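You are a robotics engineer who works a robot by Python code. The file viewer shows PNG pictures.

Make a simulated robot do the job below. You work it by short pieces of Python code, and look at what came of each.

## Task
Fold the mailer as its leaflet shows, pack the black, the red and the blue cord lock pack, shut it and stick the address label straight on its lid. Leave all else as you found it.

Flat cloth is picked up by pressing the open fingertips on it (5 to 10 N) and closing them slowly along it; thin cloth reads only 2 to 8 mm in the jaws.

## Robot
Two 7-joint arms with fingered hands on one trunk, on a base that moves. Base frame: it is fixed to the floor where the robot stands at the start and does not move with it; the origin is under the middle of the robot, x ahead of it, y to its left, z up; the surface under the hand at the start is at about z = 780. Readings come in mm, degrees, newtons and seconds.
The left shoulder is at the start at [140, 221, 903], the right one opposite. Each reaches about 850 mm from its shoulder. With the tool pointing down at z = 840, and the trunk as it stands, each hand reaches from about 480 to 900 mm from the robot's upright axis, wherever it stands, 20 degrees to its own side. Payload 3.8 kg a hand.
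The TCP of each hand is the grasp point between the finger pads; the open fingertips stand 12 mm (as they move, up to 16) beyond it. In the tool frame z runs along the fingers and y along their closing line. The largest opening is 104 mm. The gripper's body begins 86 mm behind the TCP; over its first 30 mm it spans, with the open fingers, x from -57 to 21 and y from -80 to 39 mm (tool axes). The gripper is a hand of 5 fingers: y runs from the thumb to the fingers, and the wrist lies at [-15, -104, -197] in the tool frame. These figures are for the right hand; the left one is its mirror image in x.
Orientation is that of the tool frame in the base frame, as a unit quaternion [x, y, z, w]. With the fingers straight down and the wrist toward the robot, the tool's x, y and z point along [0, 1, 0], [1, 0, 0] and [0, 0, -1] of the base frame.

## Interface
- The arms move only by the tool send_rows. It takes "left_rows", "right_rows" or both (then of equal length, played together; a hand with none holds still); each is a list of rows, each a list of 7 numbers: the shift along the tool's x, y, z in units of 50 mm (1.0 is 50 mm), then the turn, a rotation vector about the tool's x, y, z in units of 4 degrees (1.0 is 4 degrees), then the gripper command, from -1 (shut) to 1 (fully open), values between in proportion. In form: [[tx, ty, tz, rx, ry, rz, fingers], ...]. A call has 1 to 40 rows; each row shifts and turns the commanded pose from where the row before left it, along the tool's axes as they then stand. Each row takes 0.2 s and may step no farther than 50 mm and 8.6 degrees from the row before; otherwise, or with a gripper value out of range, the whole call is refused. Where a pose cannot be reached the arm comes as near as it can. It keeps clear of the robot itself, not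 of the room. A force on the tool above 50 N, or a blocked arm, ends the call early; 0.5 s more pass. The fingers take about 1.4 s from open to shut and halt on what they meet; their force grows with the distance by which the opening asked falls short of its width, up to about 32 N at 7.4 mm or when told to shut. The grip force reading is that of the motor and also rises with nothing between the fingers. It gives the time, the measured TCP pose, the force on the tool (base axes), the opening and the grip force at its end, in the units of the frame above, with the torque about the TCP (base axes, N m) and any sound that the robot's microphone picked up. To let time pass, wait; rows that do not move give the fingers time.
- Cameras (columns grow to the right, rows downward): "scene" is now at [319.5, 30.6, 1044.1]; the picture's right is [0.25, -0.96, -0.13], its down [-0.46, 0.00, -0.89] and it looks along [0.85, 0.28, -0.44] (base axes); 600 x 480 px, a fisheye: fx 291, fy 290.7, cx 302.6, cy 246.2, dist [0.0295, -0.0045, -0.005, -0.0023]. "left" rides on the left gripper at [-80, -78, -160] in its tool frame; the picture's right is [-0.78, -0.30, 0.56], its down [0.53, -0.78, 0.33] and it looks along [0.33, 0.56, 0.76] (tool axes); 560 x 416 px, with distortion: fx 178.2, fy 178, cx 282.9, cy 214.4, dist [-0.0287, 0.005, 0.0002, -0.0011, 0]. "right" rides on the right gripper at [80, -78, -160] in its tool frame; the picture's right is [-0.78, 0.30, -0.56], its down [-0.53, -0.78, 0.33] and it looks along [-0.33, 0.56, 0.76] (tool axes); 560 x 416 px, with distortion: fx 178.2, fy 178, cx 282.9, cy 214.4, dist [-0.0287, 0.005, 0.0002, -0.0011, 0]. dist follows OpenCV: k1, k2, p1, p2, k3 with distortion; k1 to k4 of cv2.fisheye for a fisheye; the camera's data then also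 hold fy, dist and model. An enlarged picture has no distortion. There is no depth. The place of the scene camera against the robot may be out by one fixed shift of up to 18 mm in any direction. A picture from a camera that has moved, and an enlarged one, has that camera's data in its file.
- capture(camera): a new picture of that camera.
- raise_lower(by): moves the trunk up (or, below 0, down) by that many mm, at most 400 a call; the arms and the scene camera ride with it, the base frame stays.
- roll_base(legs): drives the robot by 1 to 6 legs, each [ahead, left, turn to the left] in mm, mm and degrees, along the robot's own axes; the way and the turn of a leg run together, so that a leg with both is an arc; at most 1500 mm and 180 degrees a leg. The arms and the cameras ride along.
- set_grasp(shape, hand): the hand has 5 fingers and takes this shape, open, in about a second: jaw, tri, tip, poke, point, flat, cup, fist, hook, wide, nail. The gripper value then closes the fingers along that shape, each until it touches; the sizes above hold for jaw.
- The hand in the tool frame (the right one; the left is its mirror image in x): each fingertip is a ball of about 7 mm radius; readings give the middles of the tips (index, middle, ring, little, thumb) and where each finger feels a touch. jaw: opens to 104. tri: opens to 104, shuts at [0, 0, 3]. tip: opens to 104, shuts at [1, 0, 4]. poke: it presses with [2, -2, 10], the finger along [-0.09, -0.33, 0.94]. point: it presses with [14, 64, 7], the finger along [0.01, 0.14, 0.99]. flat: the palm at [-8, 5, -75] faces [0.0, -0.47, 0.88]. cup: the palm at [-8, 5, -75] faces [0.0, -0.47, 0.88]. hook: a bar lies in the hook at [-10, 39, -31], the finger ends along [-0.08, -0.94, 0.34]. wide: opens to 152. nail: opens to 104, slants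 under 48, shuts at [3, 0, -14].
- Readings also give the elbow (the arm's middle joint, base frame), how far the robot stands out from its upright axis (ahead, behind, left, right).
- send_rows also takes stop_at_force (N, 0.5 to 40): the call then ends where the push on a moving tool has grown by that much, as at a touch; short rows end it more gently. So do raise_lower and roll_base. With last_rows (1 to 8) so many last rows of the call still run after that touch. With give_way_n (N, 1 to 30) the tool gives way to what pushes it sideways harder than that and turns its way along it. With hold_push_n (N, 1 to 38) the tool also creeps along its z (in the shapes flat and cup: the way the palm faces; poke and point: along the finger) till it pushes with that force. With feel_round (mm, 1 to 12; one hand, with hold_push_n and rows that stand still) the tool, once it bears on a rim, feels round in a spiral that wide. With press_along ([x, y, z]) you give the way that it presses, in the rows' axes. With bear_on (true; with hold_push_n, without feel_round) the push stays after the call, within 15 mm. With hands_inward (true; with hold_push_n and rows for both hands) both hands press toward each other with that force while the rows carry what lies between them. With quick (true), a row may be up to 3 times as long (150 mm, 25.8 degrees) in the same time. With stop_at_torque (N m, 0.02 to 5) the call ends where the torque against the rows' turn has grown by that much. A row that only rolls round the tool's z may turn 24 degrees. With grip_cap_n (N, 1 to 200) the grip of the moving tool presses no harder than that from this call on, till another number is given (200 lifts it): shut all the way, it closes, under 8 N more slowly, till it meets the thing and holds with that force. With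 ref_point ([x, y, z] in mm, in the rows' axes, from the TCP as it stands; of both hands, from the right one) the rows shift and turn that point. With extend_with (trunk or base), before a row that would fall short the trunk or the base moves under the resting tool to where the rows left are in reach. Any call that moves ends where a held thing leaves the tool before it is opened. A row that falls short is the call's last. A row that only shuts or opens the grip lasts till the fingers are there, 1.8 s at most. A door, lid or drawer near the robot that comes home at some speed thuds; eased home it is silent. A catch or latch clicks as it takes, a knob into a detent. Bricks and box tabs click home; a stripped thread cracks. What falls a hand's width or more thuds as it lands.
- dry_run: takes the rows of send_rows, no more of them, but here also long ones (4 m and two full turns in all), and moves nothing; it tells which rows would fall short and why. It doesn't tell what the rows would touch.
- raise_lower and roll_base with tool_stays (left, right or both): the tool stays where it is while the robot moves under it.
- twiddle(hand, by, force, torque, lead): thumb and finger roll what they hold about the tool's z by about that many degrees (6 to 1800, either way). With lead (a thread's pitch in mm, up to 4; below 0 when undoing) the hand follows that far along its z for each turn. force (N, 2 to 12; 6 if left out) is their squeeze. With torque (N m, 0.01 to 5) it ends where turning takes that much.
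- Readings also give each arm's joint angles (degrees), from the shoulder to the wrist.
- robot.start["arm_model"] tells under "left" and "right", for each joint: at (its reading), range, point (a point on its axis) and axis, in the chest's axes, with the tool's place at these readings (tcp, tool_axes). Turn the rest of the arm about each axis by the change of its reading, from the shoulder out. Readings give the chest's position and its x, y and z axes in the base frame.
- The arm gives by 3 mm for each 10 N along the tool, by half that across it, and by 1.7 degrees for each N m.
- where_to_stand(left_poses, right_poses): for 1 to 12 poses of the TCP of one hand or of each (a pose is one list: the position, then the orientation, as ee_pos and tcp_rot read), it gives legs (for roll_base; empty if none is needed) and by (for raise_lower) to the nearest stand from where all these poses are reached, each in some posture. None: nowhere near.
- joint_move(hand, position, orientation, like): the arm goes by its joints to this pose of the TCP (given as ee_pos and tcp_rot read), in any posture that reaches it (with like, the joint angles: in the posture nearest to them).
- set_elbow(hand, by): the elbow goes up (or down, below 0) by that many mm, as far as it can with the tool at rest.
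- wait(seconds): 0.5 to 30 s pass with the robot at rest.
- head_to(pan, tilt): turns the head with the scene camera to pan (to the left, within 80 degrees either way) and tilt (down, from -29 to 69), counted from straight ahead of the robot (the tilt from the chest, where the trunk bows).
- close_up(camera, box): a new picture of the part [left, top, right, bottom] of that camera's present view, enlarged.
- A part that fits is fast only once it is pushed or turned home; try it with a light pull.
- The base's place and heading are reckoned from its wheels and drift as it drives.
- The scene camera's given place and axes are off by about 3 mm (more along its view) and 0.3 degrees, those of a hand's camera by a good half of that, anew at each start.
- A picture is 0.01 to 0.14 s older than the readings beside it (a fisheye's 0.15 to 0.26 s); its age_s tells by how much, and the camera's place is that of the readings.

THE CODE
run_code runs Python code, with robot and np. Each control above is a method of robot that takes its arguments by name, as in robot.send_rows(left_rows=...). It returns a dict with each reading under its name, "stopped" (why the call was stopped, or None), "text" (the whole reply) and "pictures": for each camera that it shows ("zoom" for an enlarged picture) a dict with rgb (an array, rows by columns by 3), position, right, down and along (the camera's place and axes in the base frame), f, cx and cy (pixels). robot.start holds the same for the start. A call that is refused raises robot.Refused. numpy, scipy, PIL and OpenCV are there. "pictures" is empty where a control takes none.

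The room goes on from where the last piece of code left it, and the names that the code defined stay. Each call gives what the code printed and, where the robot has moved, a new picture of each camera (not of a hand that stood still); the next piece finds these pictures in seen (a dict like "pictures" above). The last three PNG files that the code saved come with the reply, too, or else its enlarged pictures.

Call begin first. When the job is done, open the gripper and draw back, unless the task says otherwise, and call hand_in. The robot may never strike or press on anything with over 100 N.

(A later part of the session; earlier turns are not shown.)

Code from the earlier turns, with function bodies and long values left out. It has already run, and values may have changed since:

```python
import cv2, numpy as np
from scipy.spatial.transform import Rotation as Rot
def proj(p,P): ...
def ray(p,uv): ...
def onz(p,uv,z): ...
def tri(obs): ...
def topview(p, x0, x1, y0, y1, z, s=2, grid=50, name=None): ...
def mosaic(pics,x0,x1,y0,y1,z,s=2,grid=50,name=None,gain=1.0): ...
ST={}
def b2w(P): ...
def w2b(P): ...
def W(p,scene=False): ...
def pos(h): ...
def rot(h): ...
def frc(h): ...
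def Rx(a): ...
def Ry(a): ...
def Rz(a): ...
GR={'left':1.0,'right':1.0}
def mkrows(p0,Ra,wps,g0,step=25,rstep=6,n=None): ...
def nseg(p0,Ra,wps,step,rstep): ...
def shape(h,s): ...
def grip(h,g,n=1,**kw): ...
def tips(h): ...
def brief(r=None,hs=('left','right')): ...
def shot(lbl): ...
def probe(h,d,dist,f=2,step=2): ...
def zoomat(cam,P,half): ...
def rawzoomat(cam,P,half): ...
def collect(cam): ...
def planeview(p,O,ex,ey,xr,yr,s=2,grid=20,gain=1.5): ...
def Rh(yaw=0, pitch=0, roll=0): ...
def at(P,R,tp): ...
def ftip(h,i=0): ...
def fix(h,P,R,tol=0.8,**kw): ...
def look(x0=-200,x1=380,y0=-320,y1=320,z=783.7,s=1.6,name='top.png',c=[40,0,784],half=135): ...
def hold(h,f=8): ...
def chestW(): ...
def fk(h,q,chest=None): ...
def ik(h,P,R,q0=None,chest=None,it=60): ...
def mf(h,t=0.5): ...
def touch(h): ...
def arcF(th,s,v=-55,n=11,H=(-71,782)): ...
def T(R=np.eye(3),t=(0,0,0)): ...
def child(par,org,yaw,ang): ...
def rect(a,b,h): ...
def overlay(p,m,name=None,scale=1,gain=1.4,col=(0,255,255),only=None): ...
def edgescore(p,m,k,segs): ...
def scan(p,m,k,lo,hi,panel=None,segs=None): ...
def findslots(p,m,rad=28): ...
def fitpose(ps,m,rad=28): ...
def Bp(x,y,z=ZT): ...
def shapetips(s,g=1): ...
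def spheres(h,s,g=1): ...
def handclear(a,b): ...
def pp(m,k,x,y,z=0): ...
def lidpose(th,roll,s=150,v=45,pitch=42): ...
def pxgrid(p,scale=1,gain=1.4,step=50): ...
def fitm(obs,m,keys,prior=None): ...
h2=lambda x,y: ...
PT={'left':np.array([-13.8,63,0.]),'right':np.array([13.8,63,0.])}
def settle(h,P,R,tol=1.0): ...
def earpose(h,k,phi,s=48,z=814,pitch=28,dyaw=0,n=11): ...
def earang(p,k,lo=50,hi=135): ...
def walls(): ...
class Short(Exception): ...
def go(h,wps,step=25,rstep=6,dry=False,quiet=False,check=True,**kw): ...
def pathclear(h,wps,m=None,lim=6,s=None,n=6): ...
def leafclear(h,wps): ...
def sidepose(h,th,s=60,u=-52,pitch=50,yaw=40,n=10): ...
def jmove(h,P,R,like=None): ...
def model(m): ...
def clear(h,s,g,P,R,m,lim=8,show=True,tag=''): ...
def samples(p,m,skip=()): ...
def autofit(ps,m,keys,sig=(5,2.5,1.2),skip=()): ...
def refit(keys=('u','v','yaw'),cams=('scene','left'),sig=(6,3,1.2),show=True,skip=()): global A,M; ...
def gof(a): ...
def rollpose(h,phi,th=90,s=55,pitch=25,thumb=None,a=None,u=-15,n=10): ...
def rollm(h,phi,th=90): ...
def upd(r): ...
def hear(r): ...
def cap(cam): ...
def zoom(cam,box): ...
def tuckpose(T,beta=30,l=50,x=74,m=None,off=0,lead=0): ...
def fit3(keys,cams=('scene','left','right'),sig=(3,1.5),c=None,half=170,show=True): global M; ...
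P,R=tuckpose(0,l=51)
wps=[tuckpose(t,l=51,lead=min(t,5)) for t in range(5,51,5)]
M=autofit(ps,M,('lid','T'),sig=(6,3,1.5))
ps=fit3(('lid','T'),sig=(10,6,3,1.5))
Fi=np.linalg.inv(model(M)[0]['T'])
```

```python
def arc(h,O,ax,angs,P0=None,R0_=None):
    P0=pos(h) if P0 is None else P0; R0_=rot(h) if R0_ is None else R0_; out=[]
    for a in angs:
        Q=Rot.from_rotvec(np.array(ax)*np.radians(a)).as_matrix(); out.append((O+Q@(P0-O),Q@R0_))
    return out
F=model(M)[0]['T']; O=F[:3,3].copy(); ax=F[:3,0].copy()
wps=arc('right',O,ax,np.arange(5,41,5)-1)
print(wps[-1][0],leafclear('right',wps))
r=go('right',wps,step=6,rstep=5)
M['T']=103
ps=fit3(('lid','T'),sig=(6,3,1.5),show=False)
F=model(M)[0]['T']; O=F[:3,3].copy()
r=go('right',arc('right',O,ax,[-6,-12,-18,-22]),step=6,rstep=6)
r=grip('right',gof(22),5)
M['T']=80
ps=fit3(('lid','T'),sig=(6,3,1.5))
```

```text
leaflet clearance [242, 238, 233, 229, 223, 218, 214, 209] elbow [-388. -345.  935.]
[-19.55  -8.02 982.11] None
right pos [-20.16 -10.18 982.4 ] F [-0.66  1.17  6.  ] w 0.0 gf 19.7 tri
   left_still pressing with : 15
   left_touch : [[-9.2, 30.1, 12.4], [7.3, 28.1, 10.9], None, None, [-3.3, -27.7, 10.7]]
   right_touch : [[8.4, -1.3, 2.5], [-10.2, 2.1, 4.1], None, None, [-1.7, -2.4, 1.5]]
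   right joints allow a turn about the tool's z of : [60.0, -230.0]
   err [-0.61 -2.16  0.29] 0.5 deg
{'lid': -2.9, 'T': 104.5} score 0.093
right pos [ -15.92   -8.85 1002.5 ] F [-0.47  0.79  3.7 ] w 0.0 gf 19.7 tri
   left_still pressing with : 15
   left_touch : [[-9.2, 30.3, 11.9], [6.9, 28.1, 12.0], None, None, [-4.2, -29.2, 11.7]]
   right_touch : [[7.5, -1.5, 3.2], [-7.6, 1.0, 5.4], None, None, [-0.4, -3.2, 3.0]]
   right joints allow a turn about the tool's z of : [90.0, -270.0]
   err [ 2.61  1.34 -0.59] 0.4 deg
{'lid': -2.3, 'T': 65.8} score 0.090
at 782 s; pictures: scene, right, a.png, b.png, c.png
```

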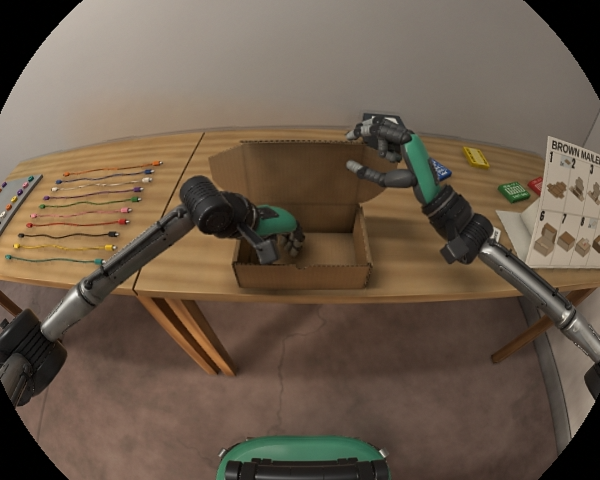

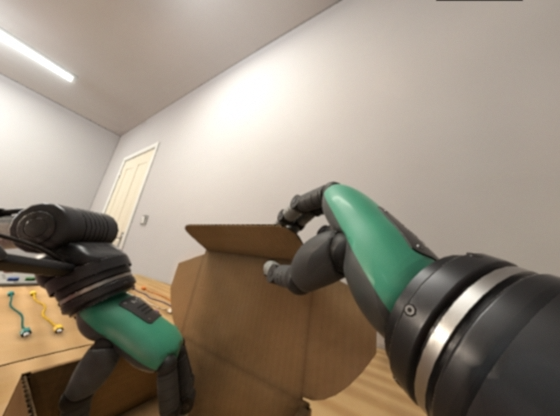

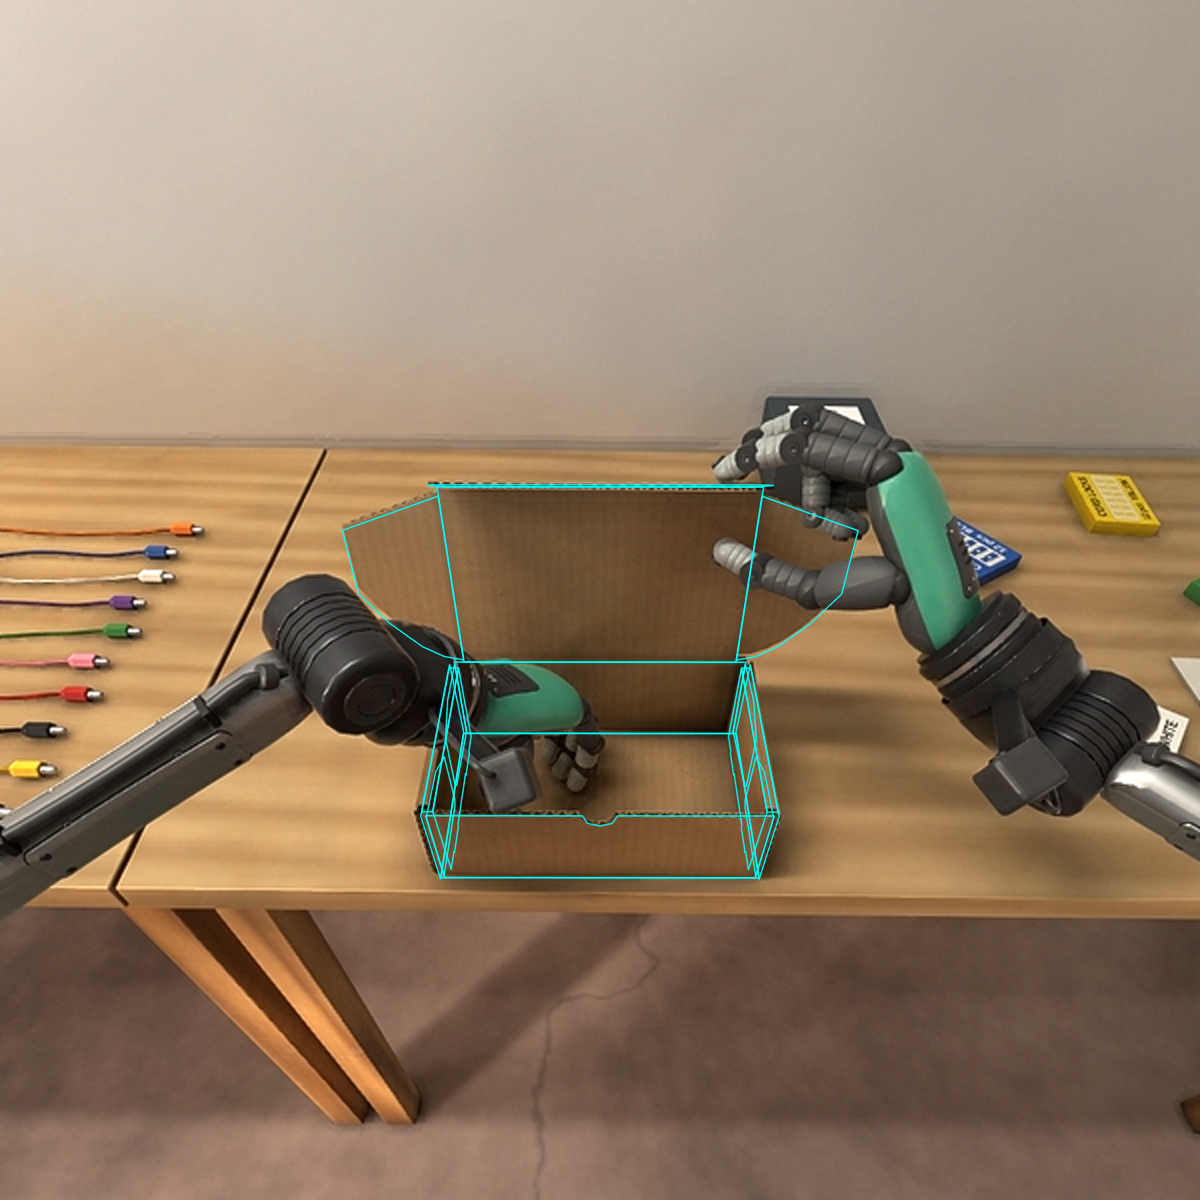

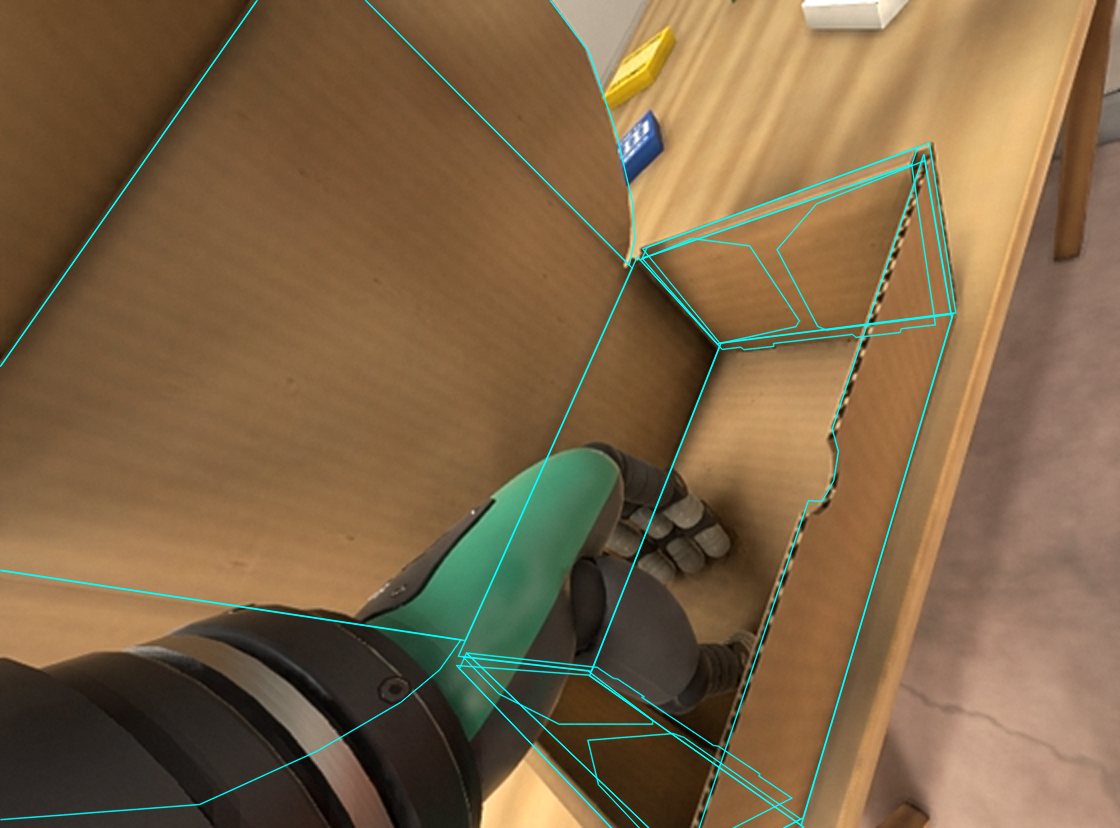

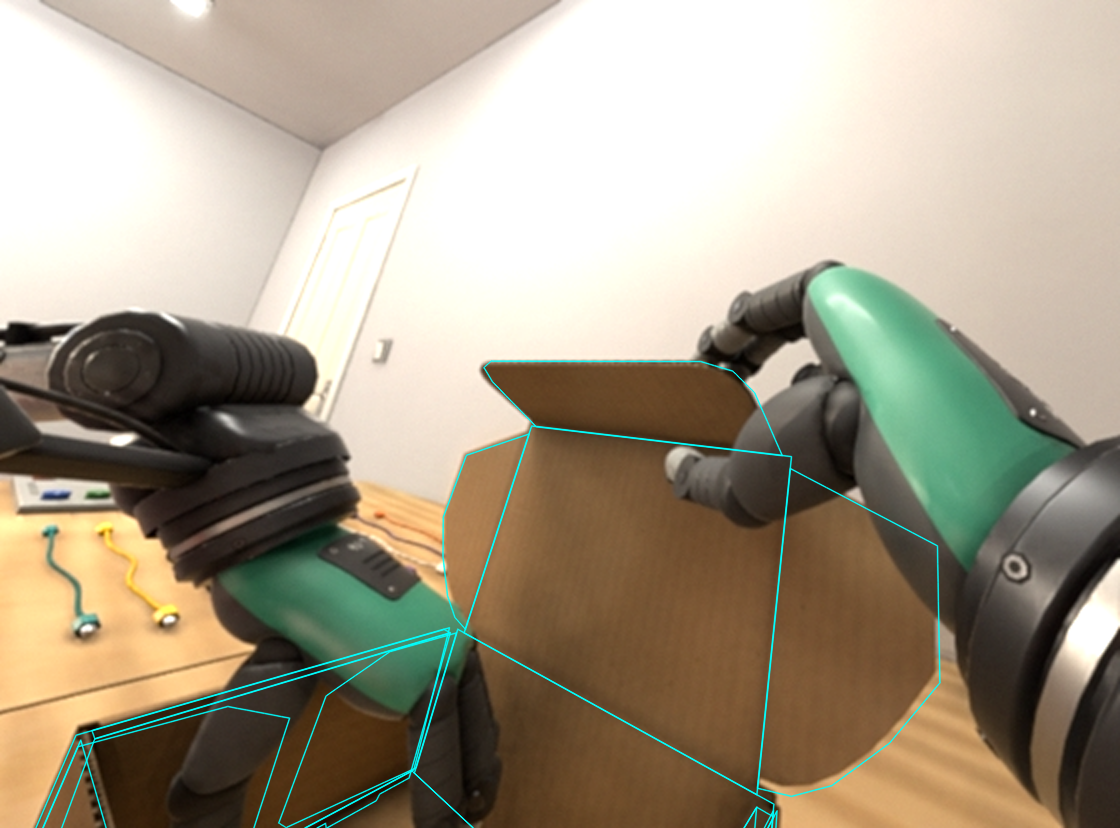

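```python
print(touch('right'))
wps=[(pos('right')+[0,0,8],None),(pos('right')+[0,0,8]-rot('right')[:,2]*45,None),(pos('right')+[-70,-110,10],None)]
pathclear('right',wps,lim=15); print(leafclear('right',wps))
r=go('right',wps,step=15)
ps=fit3(('lid','T'),sig=(6,3,1.5),cams=('scene','right'))
```

```text
None
clear right {'T': (0, 'idxT-', np.float64(0.5))} hands (124, 'palm', 'thT')
Traceback (most recent call last):
  File "code102", line 3, in <module>
    pathclear('right',wps,lim=15); print(leafclear('right',wps))
                                         ~~~~~~~~~^^^^^^^^^^^^^
  File "code60", line 6, in leafclear
    q,e1,e2,pts=ik(h,np.array(w[0],float),w[1],q); fa=np.linspace(pts[3],pts[5],12)
                ~~^^^^^^^^^^^^^^^^^^^^^^^^^^^^^^^
  File "code21", line 18, in ik
    e=np.r_[(P-p)/200,Rot.from_matrix(R@Rr.T).as_rotvec()]
                                      ~^~~~~
ValueError: matmul: Input operand 0 does not have enough dimensions (has 0, gufunc core with signature (n?,k),(k,m?)->(n?,m?) requires 1)
at 782 s; pictures: none, as the robot has not moved
```

```python
wps=[(w[0],rot('right')) for w in wps]
print(leafclear('right',wps))
r=go('right',wps,step=15)
ps=fit3(('lid','T'),sig=(6,3,1.5),cams=('scene','right'))
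```

```text
leaflet clearance [229, 213, 188] elbow [-484. -441. 1047.]
None
right pos [ -87.04 -120.93 1009.4 ] F [-0.22 -0.03 -0.3 ] w 29.2 gf 0.1 tri
   left_still pressing with : 15
   left_touch : [[-9.0, 29.6, 11.1], [7.2, 28.0, 10.7], None, None, [-4.0, -29.3, 11.5]]
   right joints allow a turn about the tool's z of : [230.0, -270.0]
   err [-0.29 -0.88 -0.1 ] 0.2 deg
{'lid': -2.6, 'T': 66.2} score 0.070
at 784 s; pictures: scene, right, a.png, b.png
```

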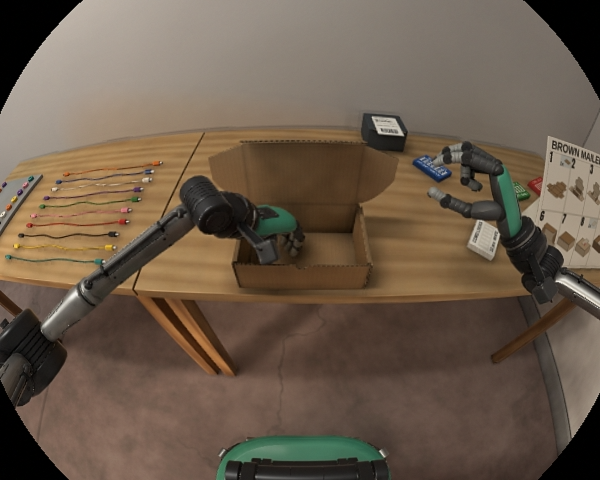

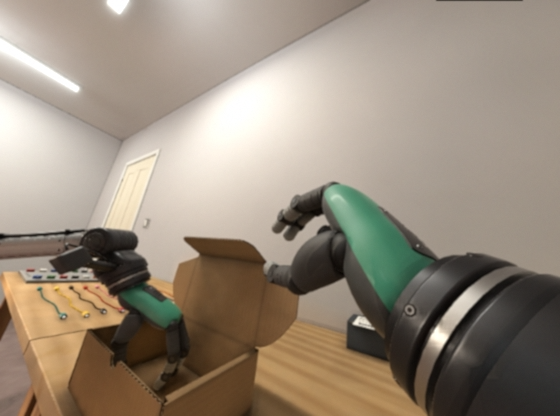

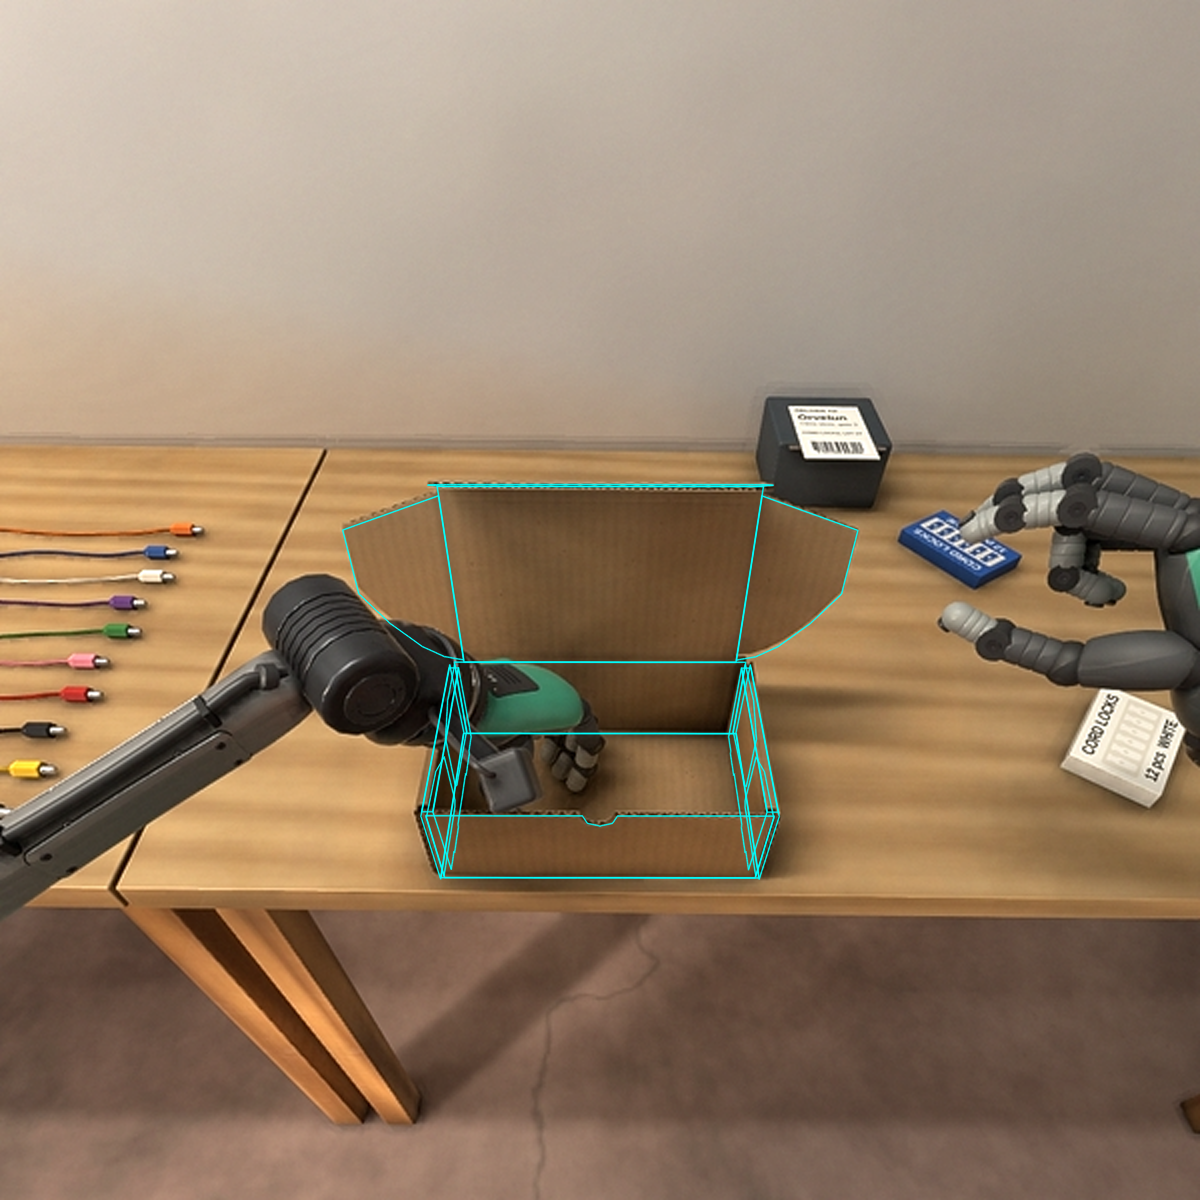

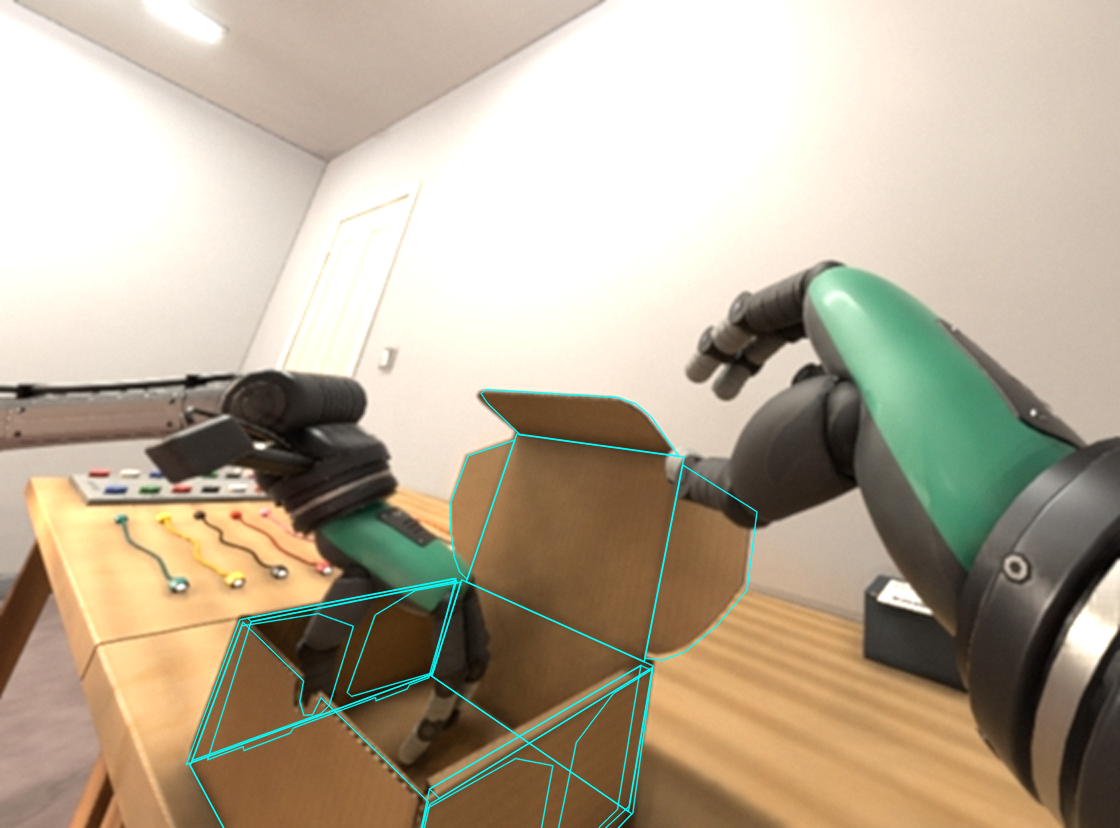

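```python
def dustpose(h,phi,s=60,w=56,n=9.5,yaw=85,pitch=45,m=None):
    k='DR' if h=='right' else 'DL'; sg=1 if h=='right' else -1
    m={**(M if m is None else m),k:phi}
    return at(pp(m,k,-sg*s,w,-n),Rh(M['yaw']+sg*yaw,pitch),PT[h])
print(PT)
q=None; L=('jaw',GR['left'],pos('left'),rot('left'))
for phi,yaw in ((-12,88),(0,88),(30,84),(60,78),(90,70),(115,62),(132,58)):
    P,R=dustpose('right',phi,yaw=yaw); m={**M,'DR':max(phi,0)}
    clear('right','point',1,P,R,m,lim=25,tag=str(phi))
    q,ep,er,pts=ik('right',P,R,q); print('   ',P,q.round(),round(ep),round(er),handclear(L,('point',1,P,R)))
leafclear('right',[dustpose('right',p,yaw=y) for p,y in ((-12,88),(0,88),(30,84),(60,78))])
for lid in (10,20,28): clear('left','jaw',GR['left'],pos('left'),rot('left'),{**M,'lid':lid,'DR':40},lim=40,tag='lid%d'%lid)
clear('left','jaw',GR['left'],pos('left'),rot('left'),{**M,'DR':135},lim=60,tag='DR135')
```

```text
{'left': array([-13.8,  63. ,   0. ]), 'right': array([13.8, 63. ,  0. ])}
-12 DR:idxM- 11
    [  57.04 -134.6   868.17] [ 80.  24. -68.  15. -28.  95.  74.] 14 2 (183, 'idxP', 'idxT')
0 DR:idxM- -1
    [  45.67 -137.73  869.48] [ 80.  25. -67.  15. -29.  97.  74.] 7 1 (181, 'idxP', 'idxT')
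30 DR:idxT- 0
    [  13.43 -135.56  872.85] [ 70.  43. -64.  50. -25.  79.  81.] 0 0 (168, 'idxP', 'idxT')
60 DR:idxT- 0
    [ -15.13 -119.08  875.6 ] [ 62.  55. -62.  73. -23.  63.  83.] 0 0 (147, 'idxP', 'idxT')
90 DR:idxT- 0
    [-33.67 -92.4  877.01] [ 56.  62. -61.  90. -20.  45.  83.] 0 0 (121, 'idxP', 'idxT')
115 DR:idxT- 0
    [-38.77 -67.04 876.87] [ 52.  64. -60. 100. -19.  29.  83.] 0 0 (99, 'idxP', 'idxT')
132 DR:idxT- 0
    [-35.11 -50.99 876.09] [ 52.  64. -61. 104. -20.  21.  83.] 0 0 (87, 'idxP', 'idxT')
leaflet clearance [54, 52, 50, 73] elbow [-364. -382. 1008.]
lid10 table:midT 4 base:midT+ 0 F:thB+ 13 B:litP+ 16 FL:thB+ 27 BL:palm+ 39 L:thB+ 30 L1:thB+ 27 L2:thB- 23 lid:litP+ 19 T:wrist+ 39
lid20 table:midT 4 base:midT+ 0 F:thB+ 13 B:litP+ 16 FL:thB+ 27 BL:palm+ 39 L:thB+ 30 L1:thB+ 27 L2:thB- 23 lid:litP+ 16 T:wrist+ 15 DL:palm+ 36
lid28 table:midT 4 base:midT+ 0 F:thB+ 13 B:litP+ 16 FL:thB+ 27 BL:palm+ 39 L:thB+ 30 L1:thB+ 27 L2:thB- 23 lid:litP+ 11 T:wrist+ -4 DL:palm+ 30
DR135 table:midT 4 base:midT+ 0 F:thB+ 13 B:litP+ 16 FL:thB+ 27 BL:palm+ 39 L:thB+ 30 L1:thB+ 27 L2:thB- 23 lid:litP+ 19 DL:palm+ 45
at 784 s; pictures: none, as the robot has not moved
```

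```python
shape('right','point')
P0,R0_=dustpose('right',0,yaw=73,w=55,n=24)
Pout=P0+np.array([0,-38,12])
wps=[(np.array([-40,-190,930.]),R0_),(Pout,R0_),(P0,R0_)]
pathclear('right',wps,lim=20); leafclear('right',wps)
r=go('right',wps,step=18)
ps=fit3((),cams=('scene','right'),c=Bp(60,-120,920),half=100)
Fi=np.linalg.inv(model(M)[0]['DR']); print(tips('right')@Fi[:3,:3].T+Fi[:3,3])
```

```text
clear right {'DR': (11, 'idxM-', np.float64(3.0))} hands (186, 'idxP', 'idxT')
leaflet clearance [63, 14, 53] elbow [-325. -340.  996.]
right pos [  48.76 -139.13  869.7 ] F [0.13 0.38 1.2 ] w 0.0 gf 0.1 point
   left_still pressing with : 15
   left_touch : [[-10.2, 30.6, 11.5], [8.3, 27.6, 11.1], None, None, [-4.3, -29.2, 10.6]]
   right joints allow a turn about the tool's z of : [60.0, -20.0]
   err [ 0.76 -0.75  1.88] 0.3 deg
[[-61.82  55.89 -24.46]
 [-52.47 148.22 -22.59]
 [-56.53 158.22 -34.41]
 [-61.02 164.28 -44.65]
 [-56.41  93.46  -8.99]]
at 790 s; pictures: scene, right, a.png, b.png
```

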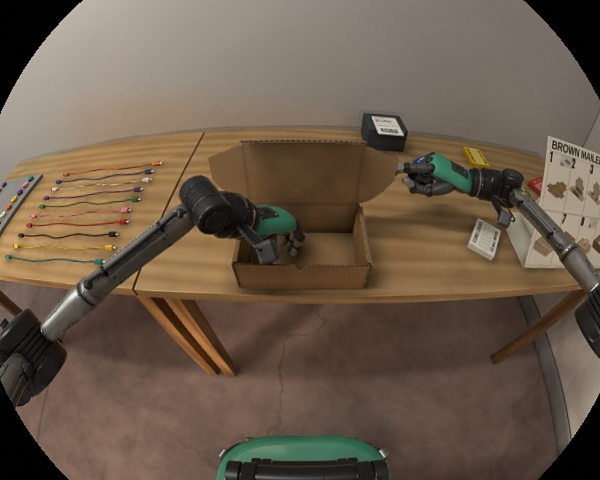

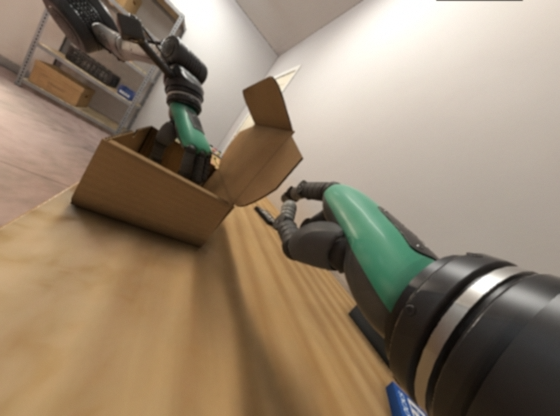

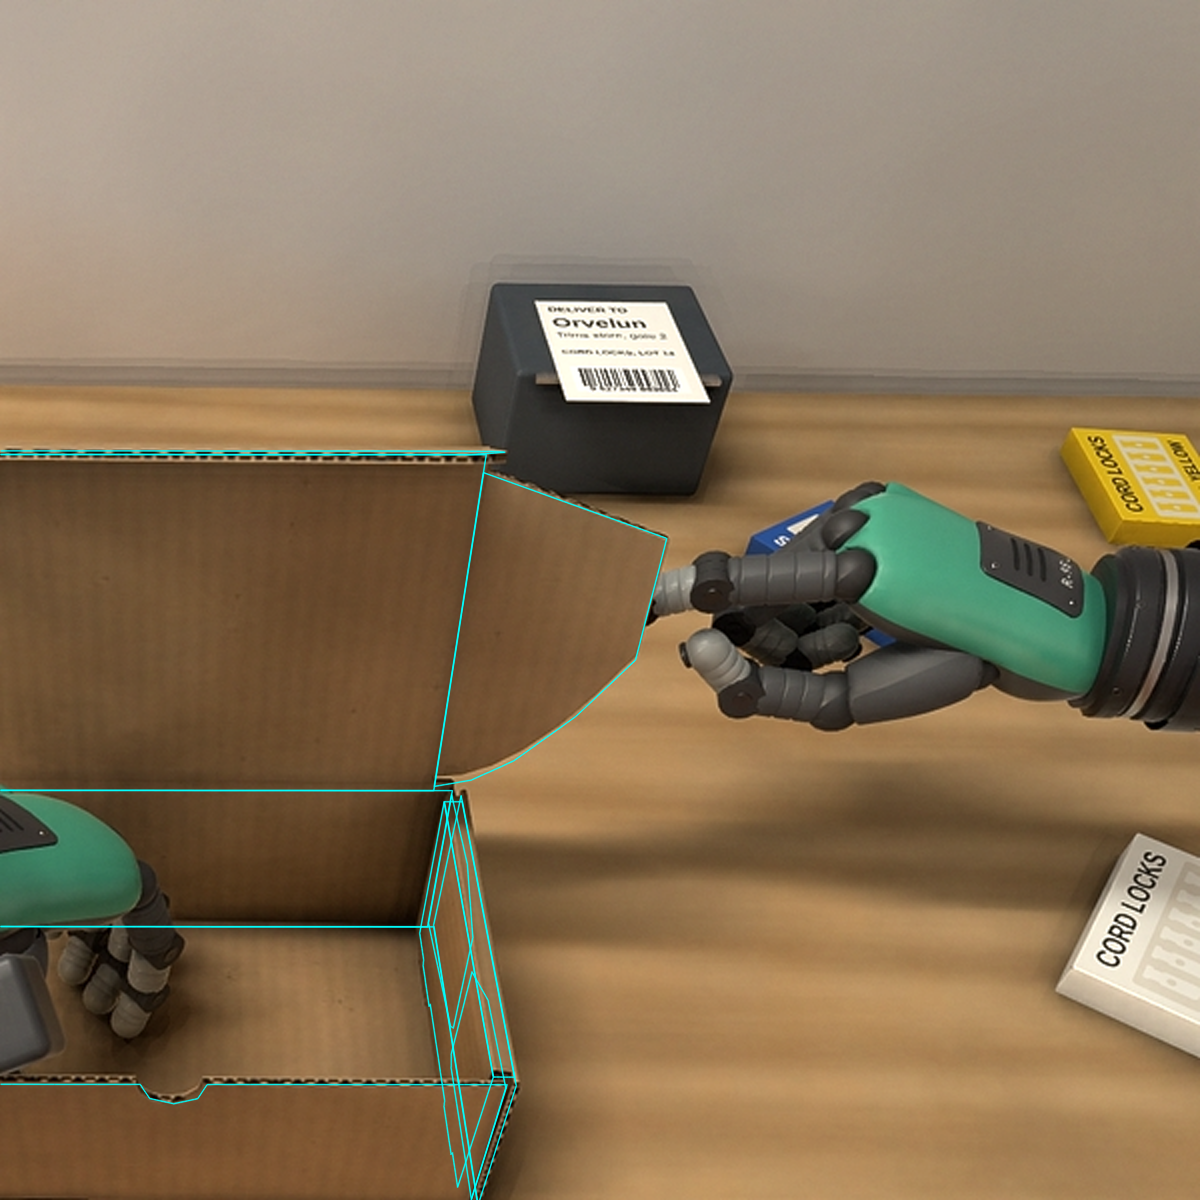

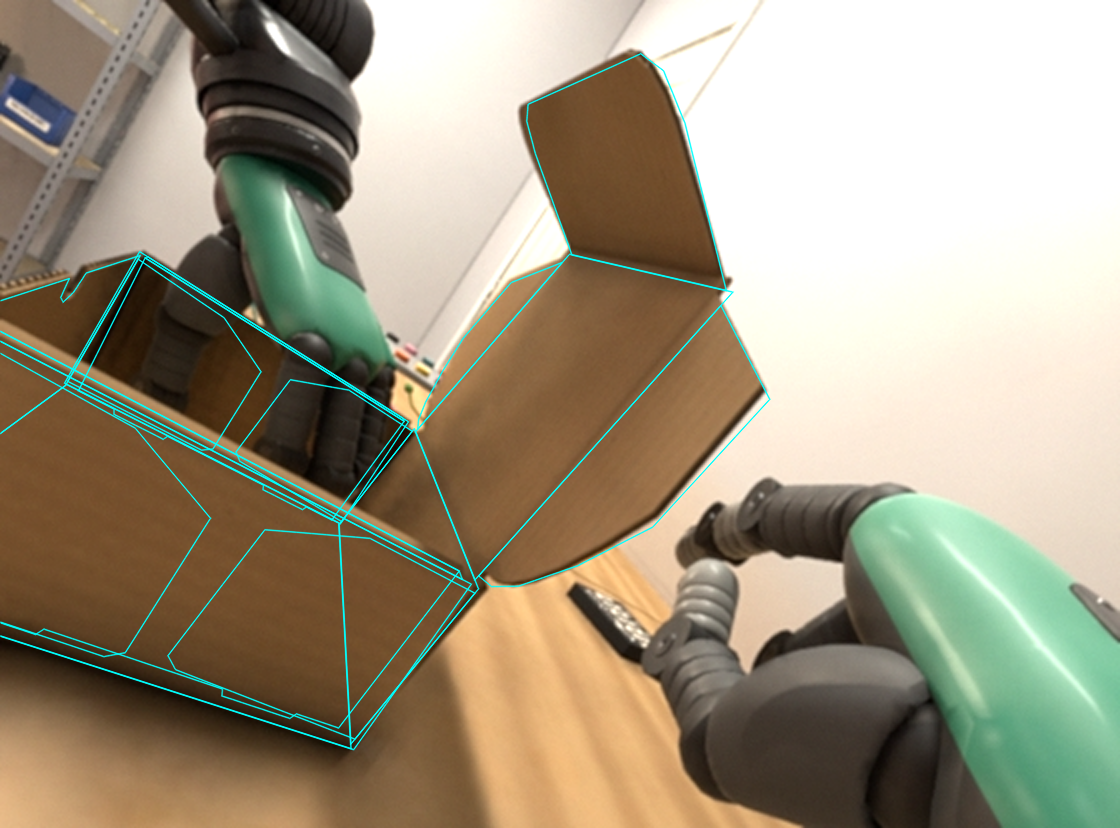

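```python
M0=dict(M)
wps=[dustpose('right',p,yaw=73-p*0.1,w=53,m=M0) for p in range(0,71,10)]
r=go('right',wps,step=7)
M['DR']=60; M['lid']=3
ps=fit3(('lid','DR'),cams=('scene','right'),c=Bp(40,-100,920),half=110,sig=(8,4,1.5))
Fi=np.linalg.inv(model(M)[0]['DR']); print(tips('right')[0]@Fi[:3,:3].T+Fi[:3,3])
```

```text
right pos [ -27.15 -109.77  877.3 ] F [ 1.8  -3.45 -1.3 ] w 95.9 gf 0.0 point
   left_still pressing with : 15
   left_touch : [[-9.8, 29.2, 10.6], [7.8, 28.2, 10.9], None, None, [-3.8, -28.3, 10.0]]
   right_touch : [[18.4, 67.6, 5.6], None, None, None, None]
   right joints allow a turn about the tool's z of : [240.0, -360.0]
   err [ 0.47 -0.06  1.37] 0.4 deg
{'lid': 12.4, 'DR': 55.6} score 0.057
[-70.35  39.38  -7.03]
at 794 s; pictures: scene, right, a.png, b.png
```

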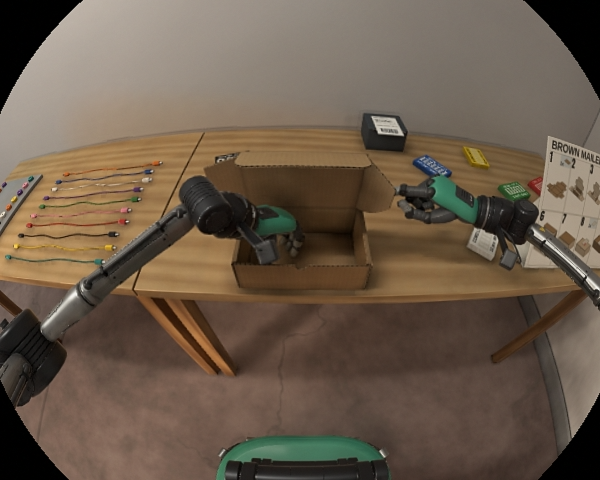

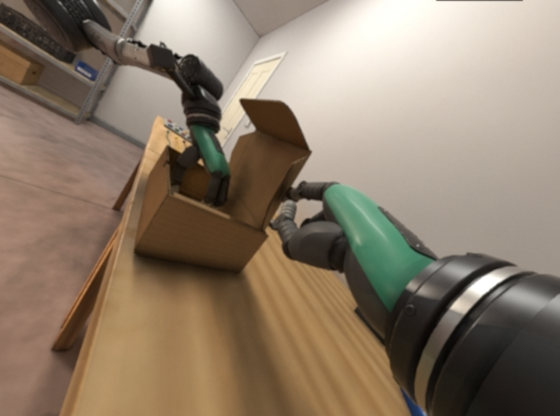

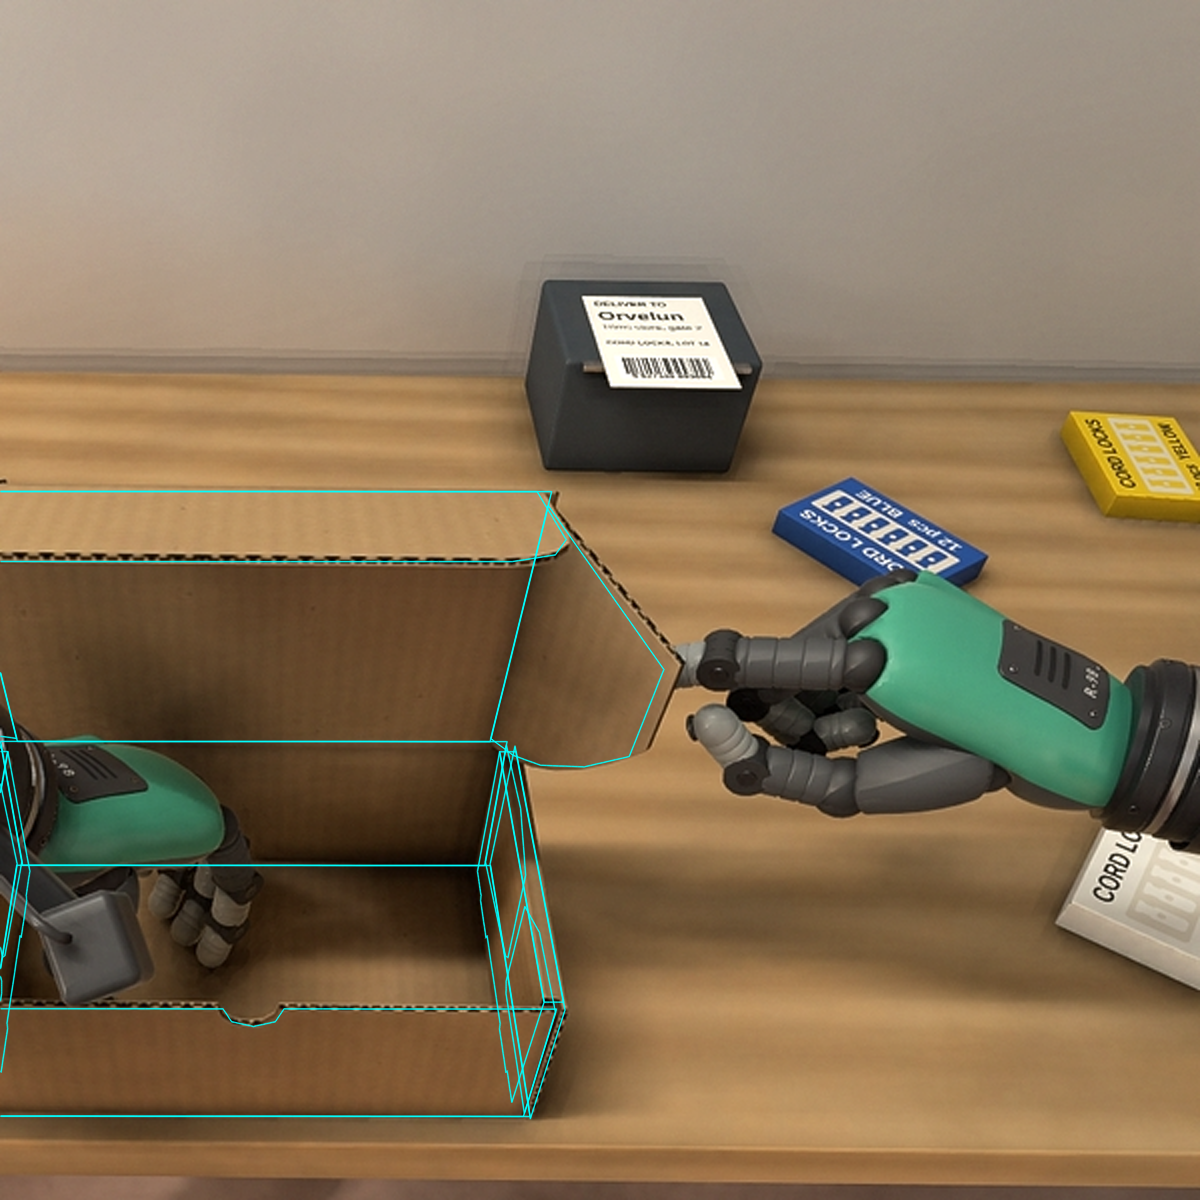

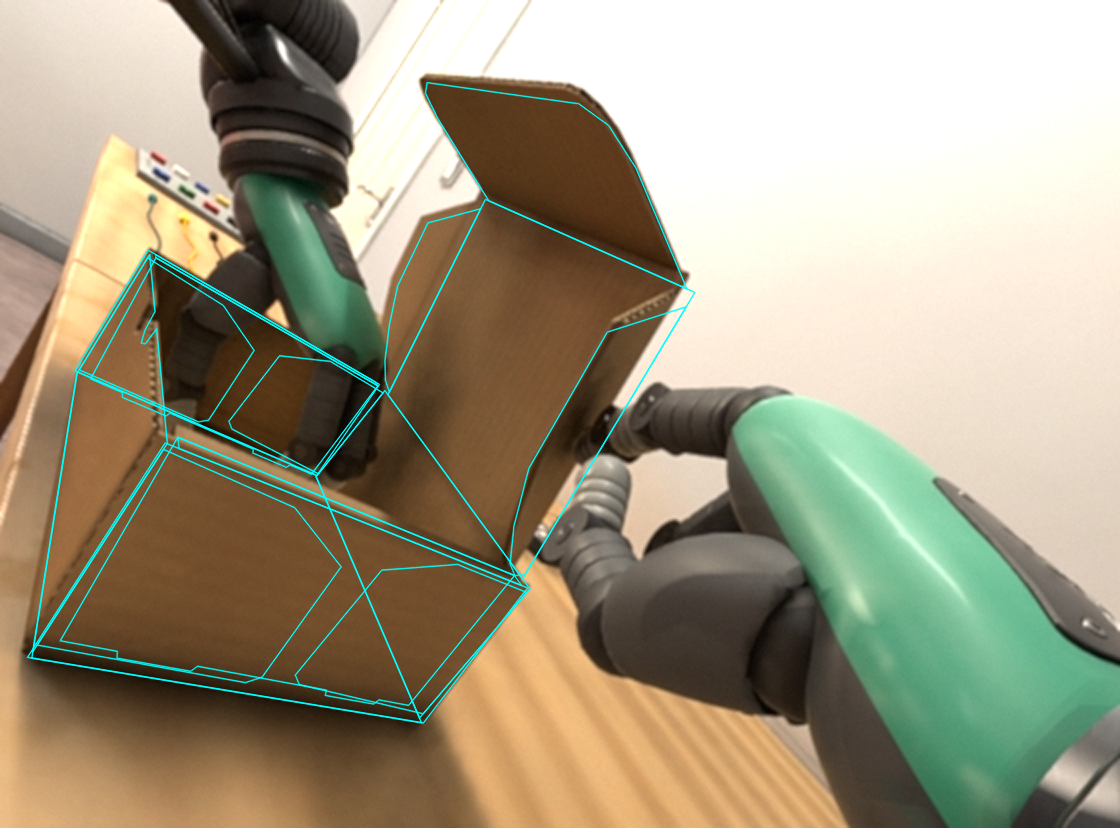

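```python
wps=[dustpose('right',p,yaw=73-p*0.1,w=53,m=M0) for p in range(80,111,10)]
r=go('right',wps,step=6)
M['DR']=102; M['lid']=5
ps=fit3(('lid','DR'),cams=('scene','right','left'),c=Bp(40,-100,920),half=110,sig=(8,4,1.5))
Fi=np.linalg.inv(model(M)[0]['DR']); print(tips('right')[0]@Fi[:3,:3].T+Fi[:3,3])
```

```text
right pos [-39.63 -74.1  875.2 ] F [-0.63 -2.85  0.6 ] w 0.3 gf 0.1 point
   left_still pressing with : 15
   left_touch : [[-9.3, 30.5, 11.2], [6.6, 27.9, 11.1], None, None, [-3.9, -30.2, 11.3]]
   right_touch : [[10.9, 70.0, 5.2], None, None, None, None]
   right joints allow a turn about the tool's z of : [190.0, -280.0]
   err [-2.54 -1.19 -1.47] 0.4 deg
{'lid': 7.8, 'DR': 113.6} score 0.052
[-67.27  44.35  -9.69]
at 796 s; pictures: scene, right, a.png, b.png, c.png
```

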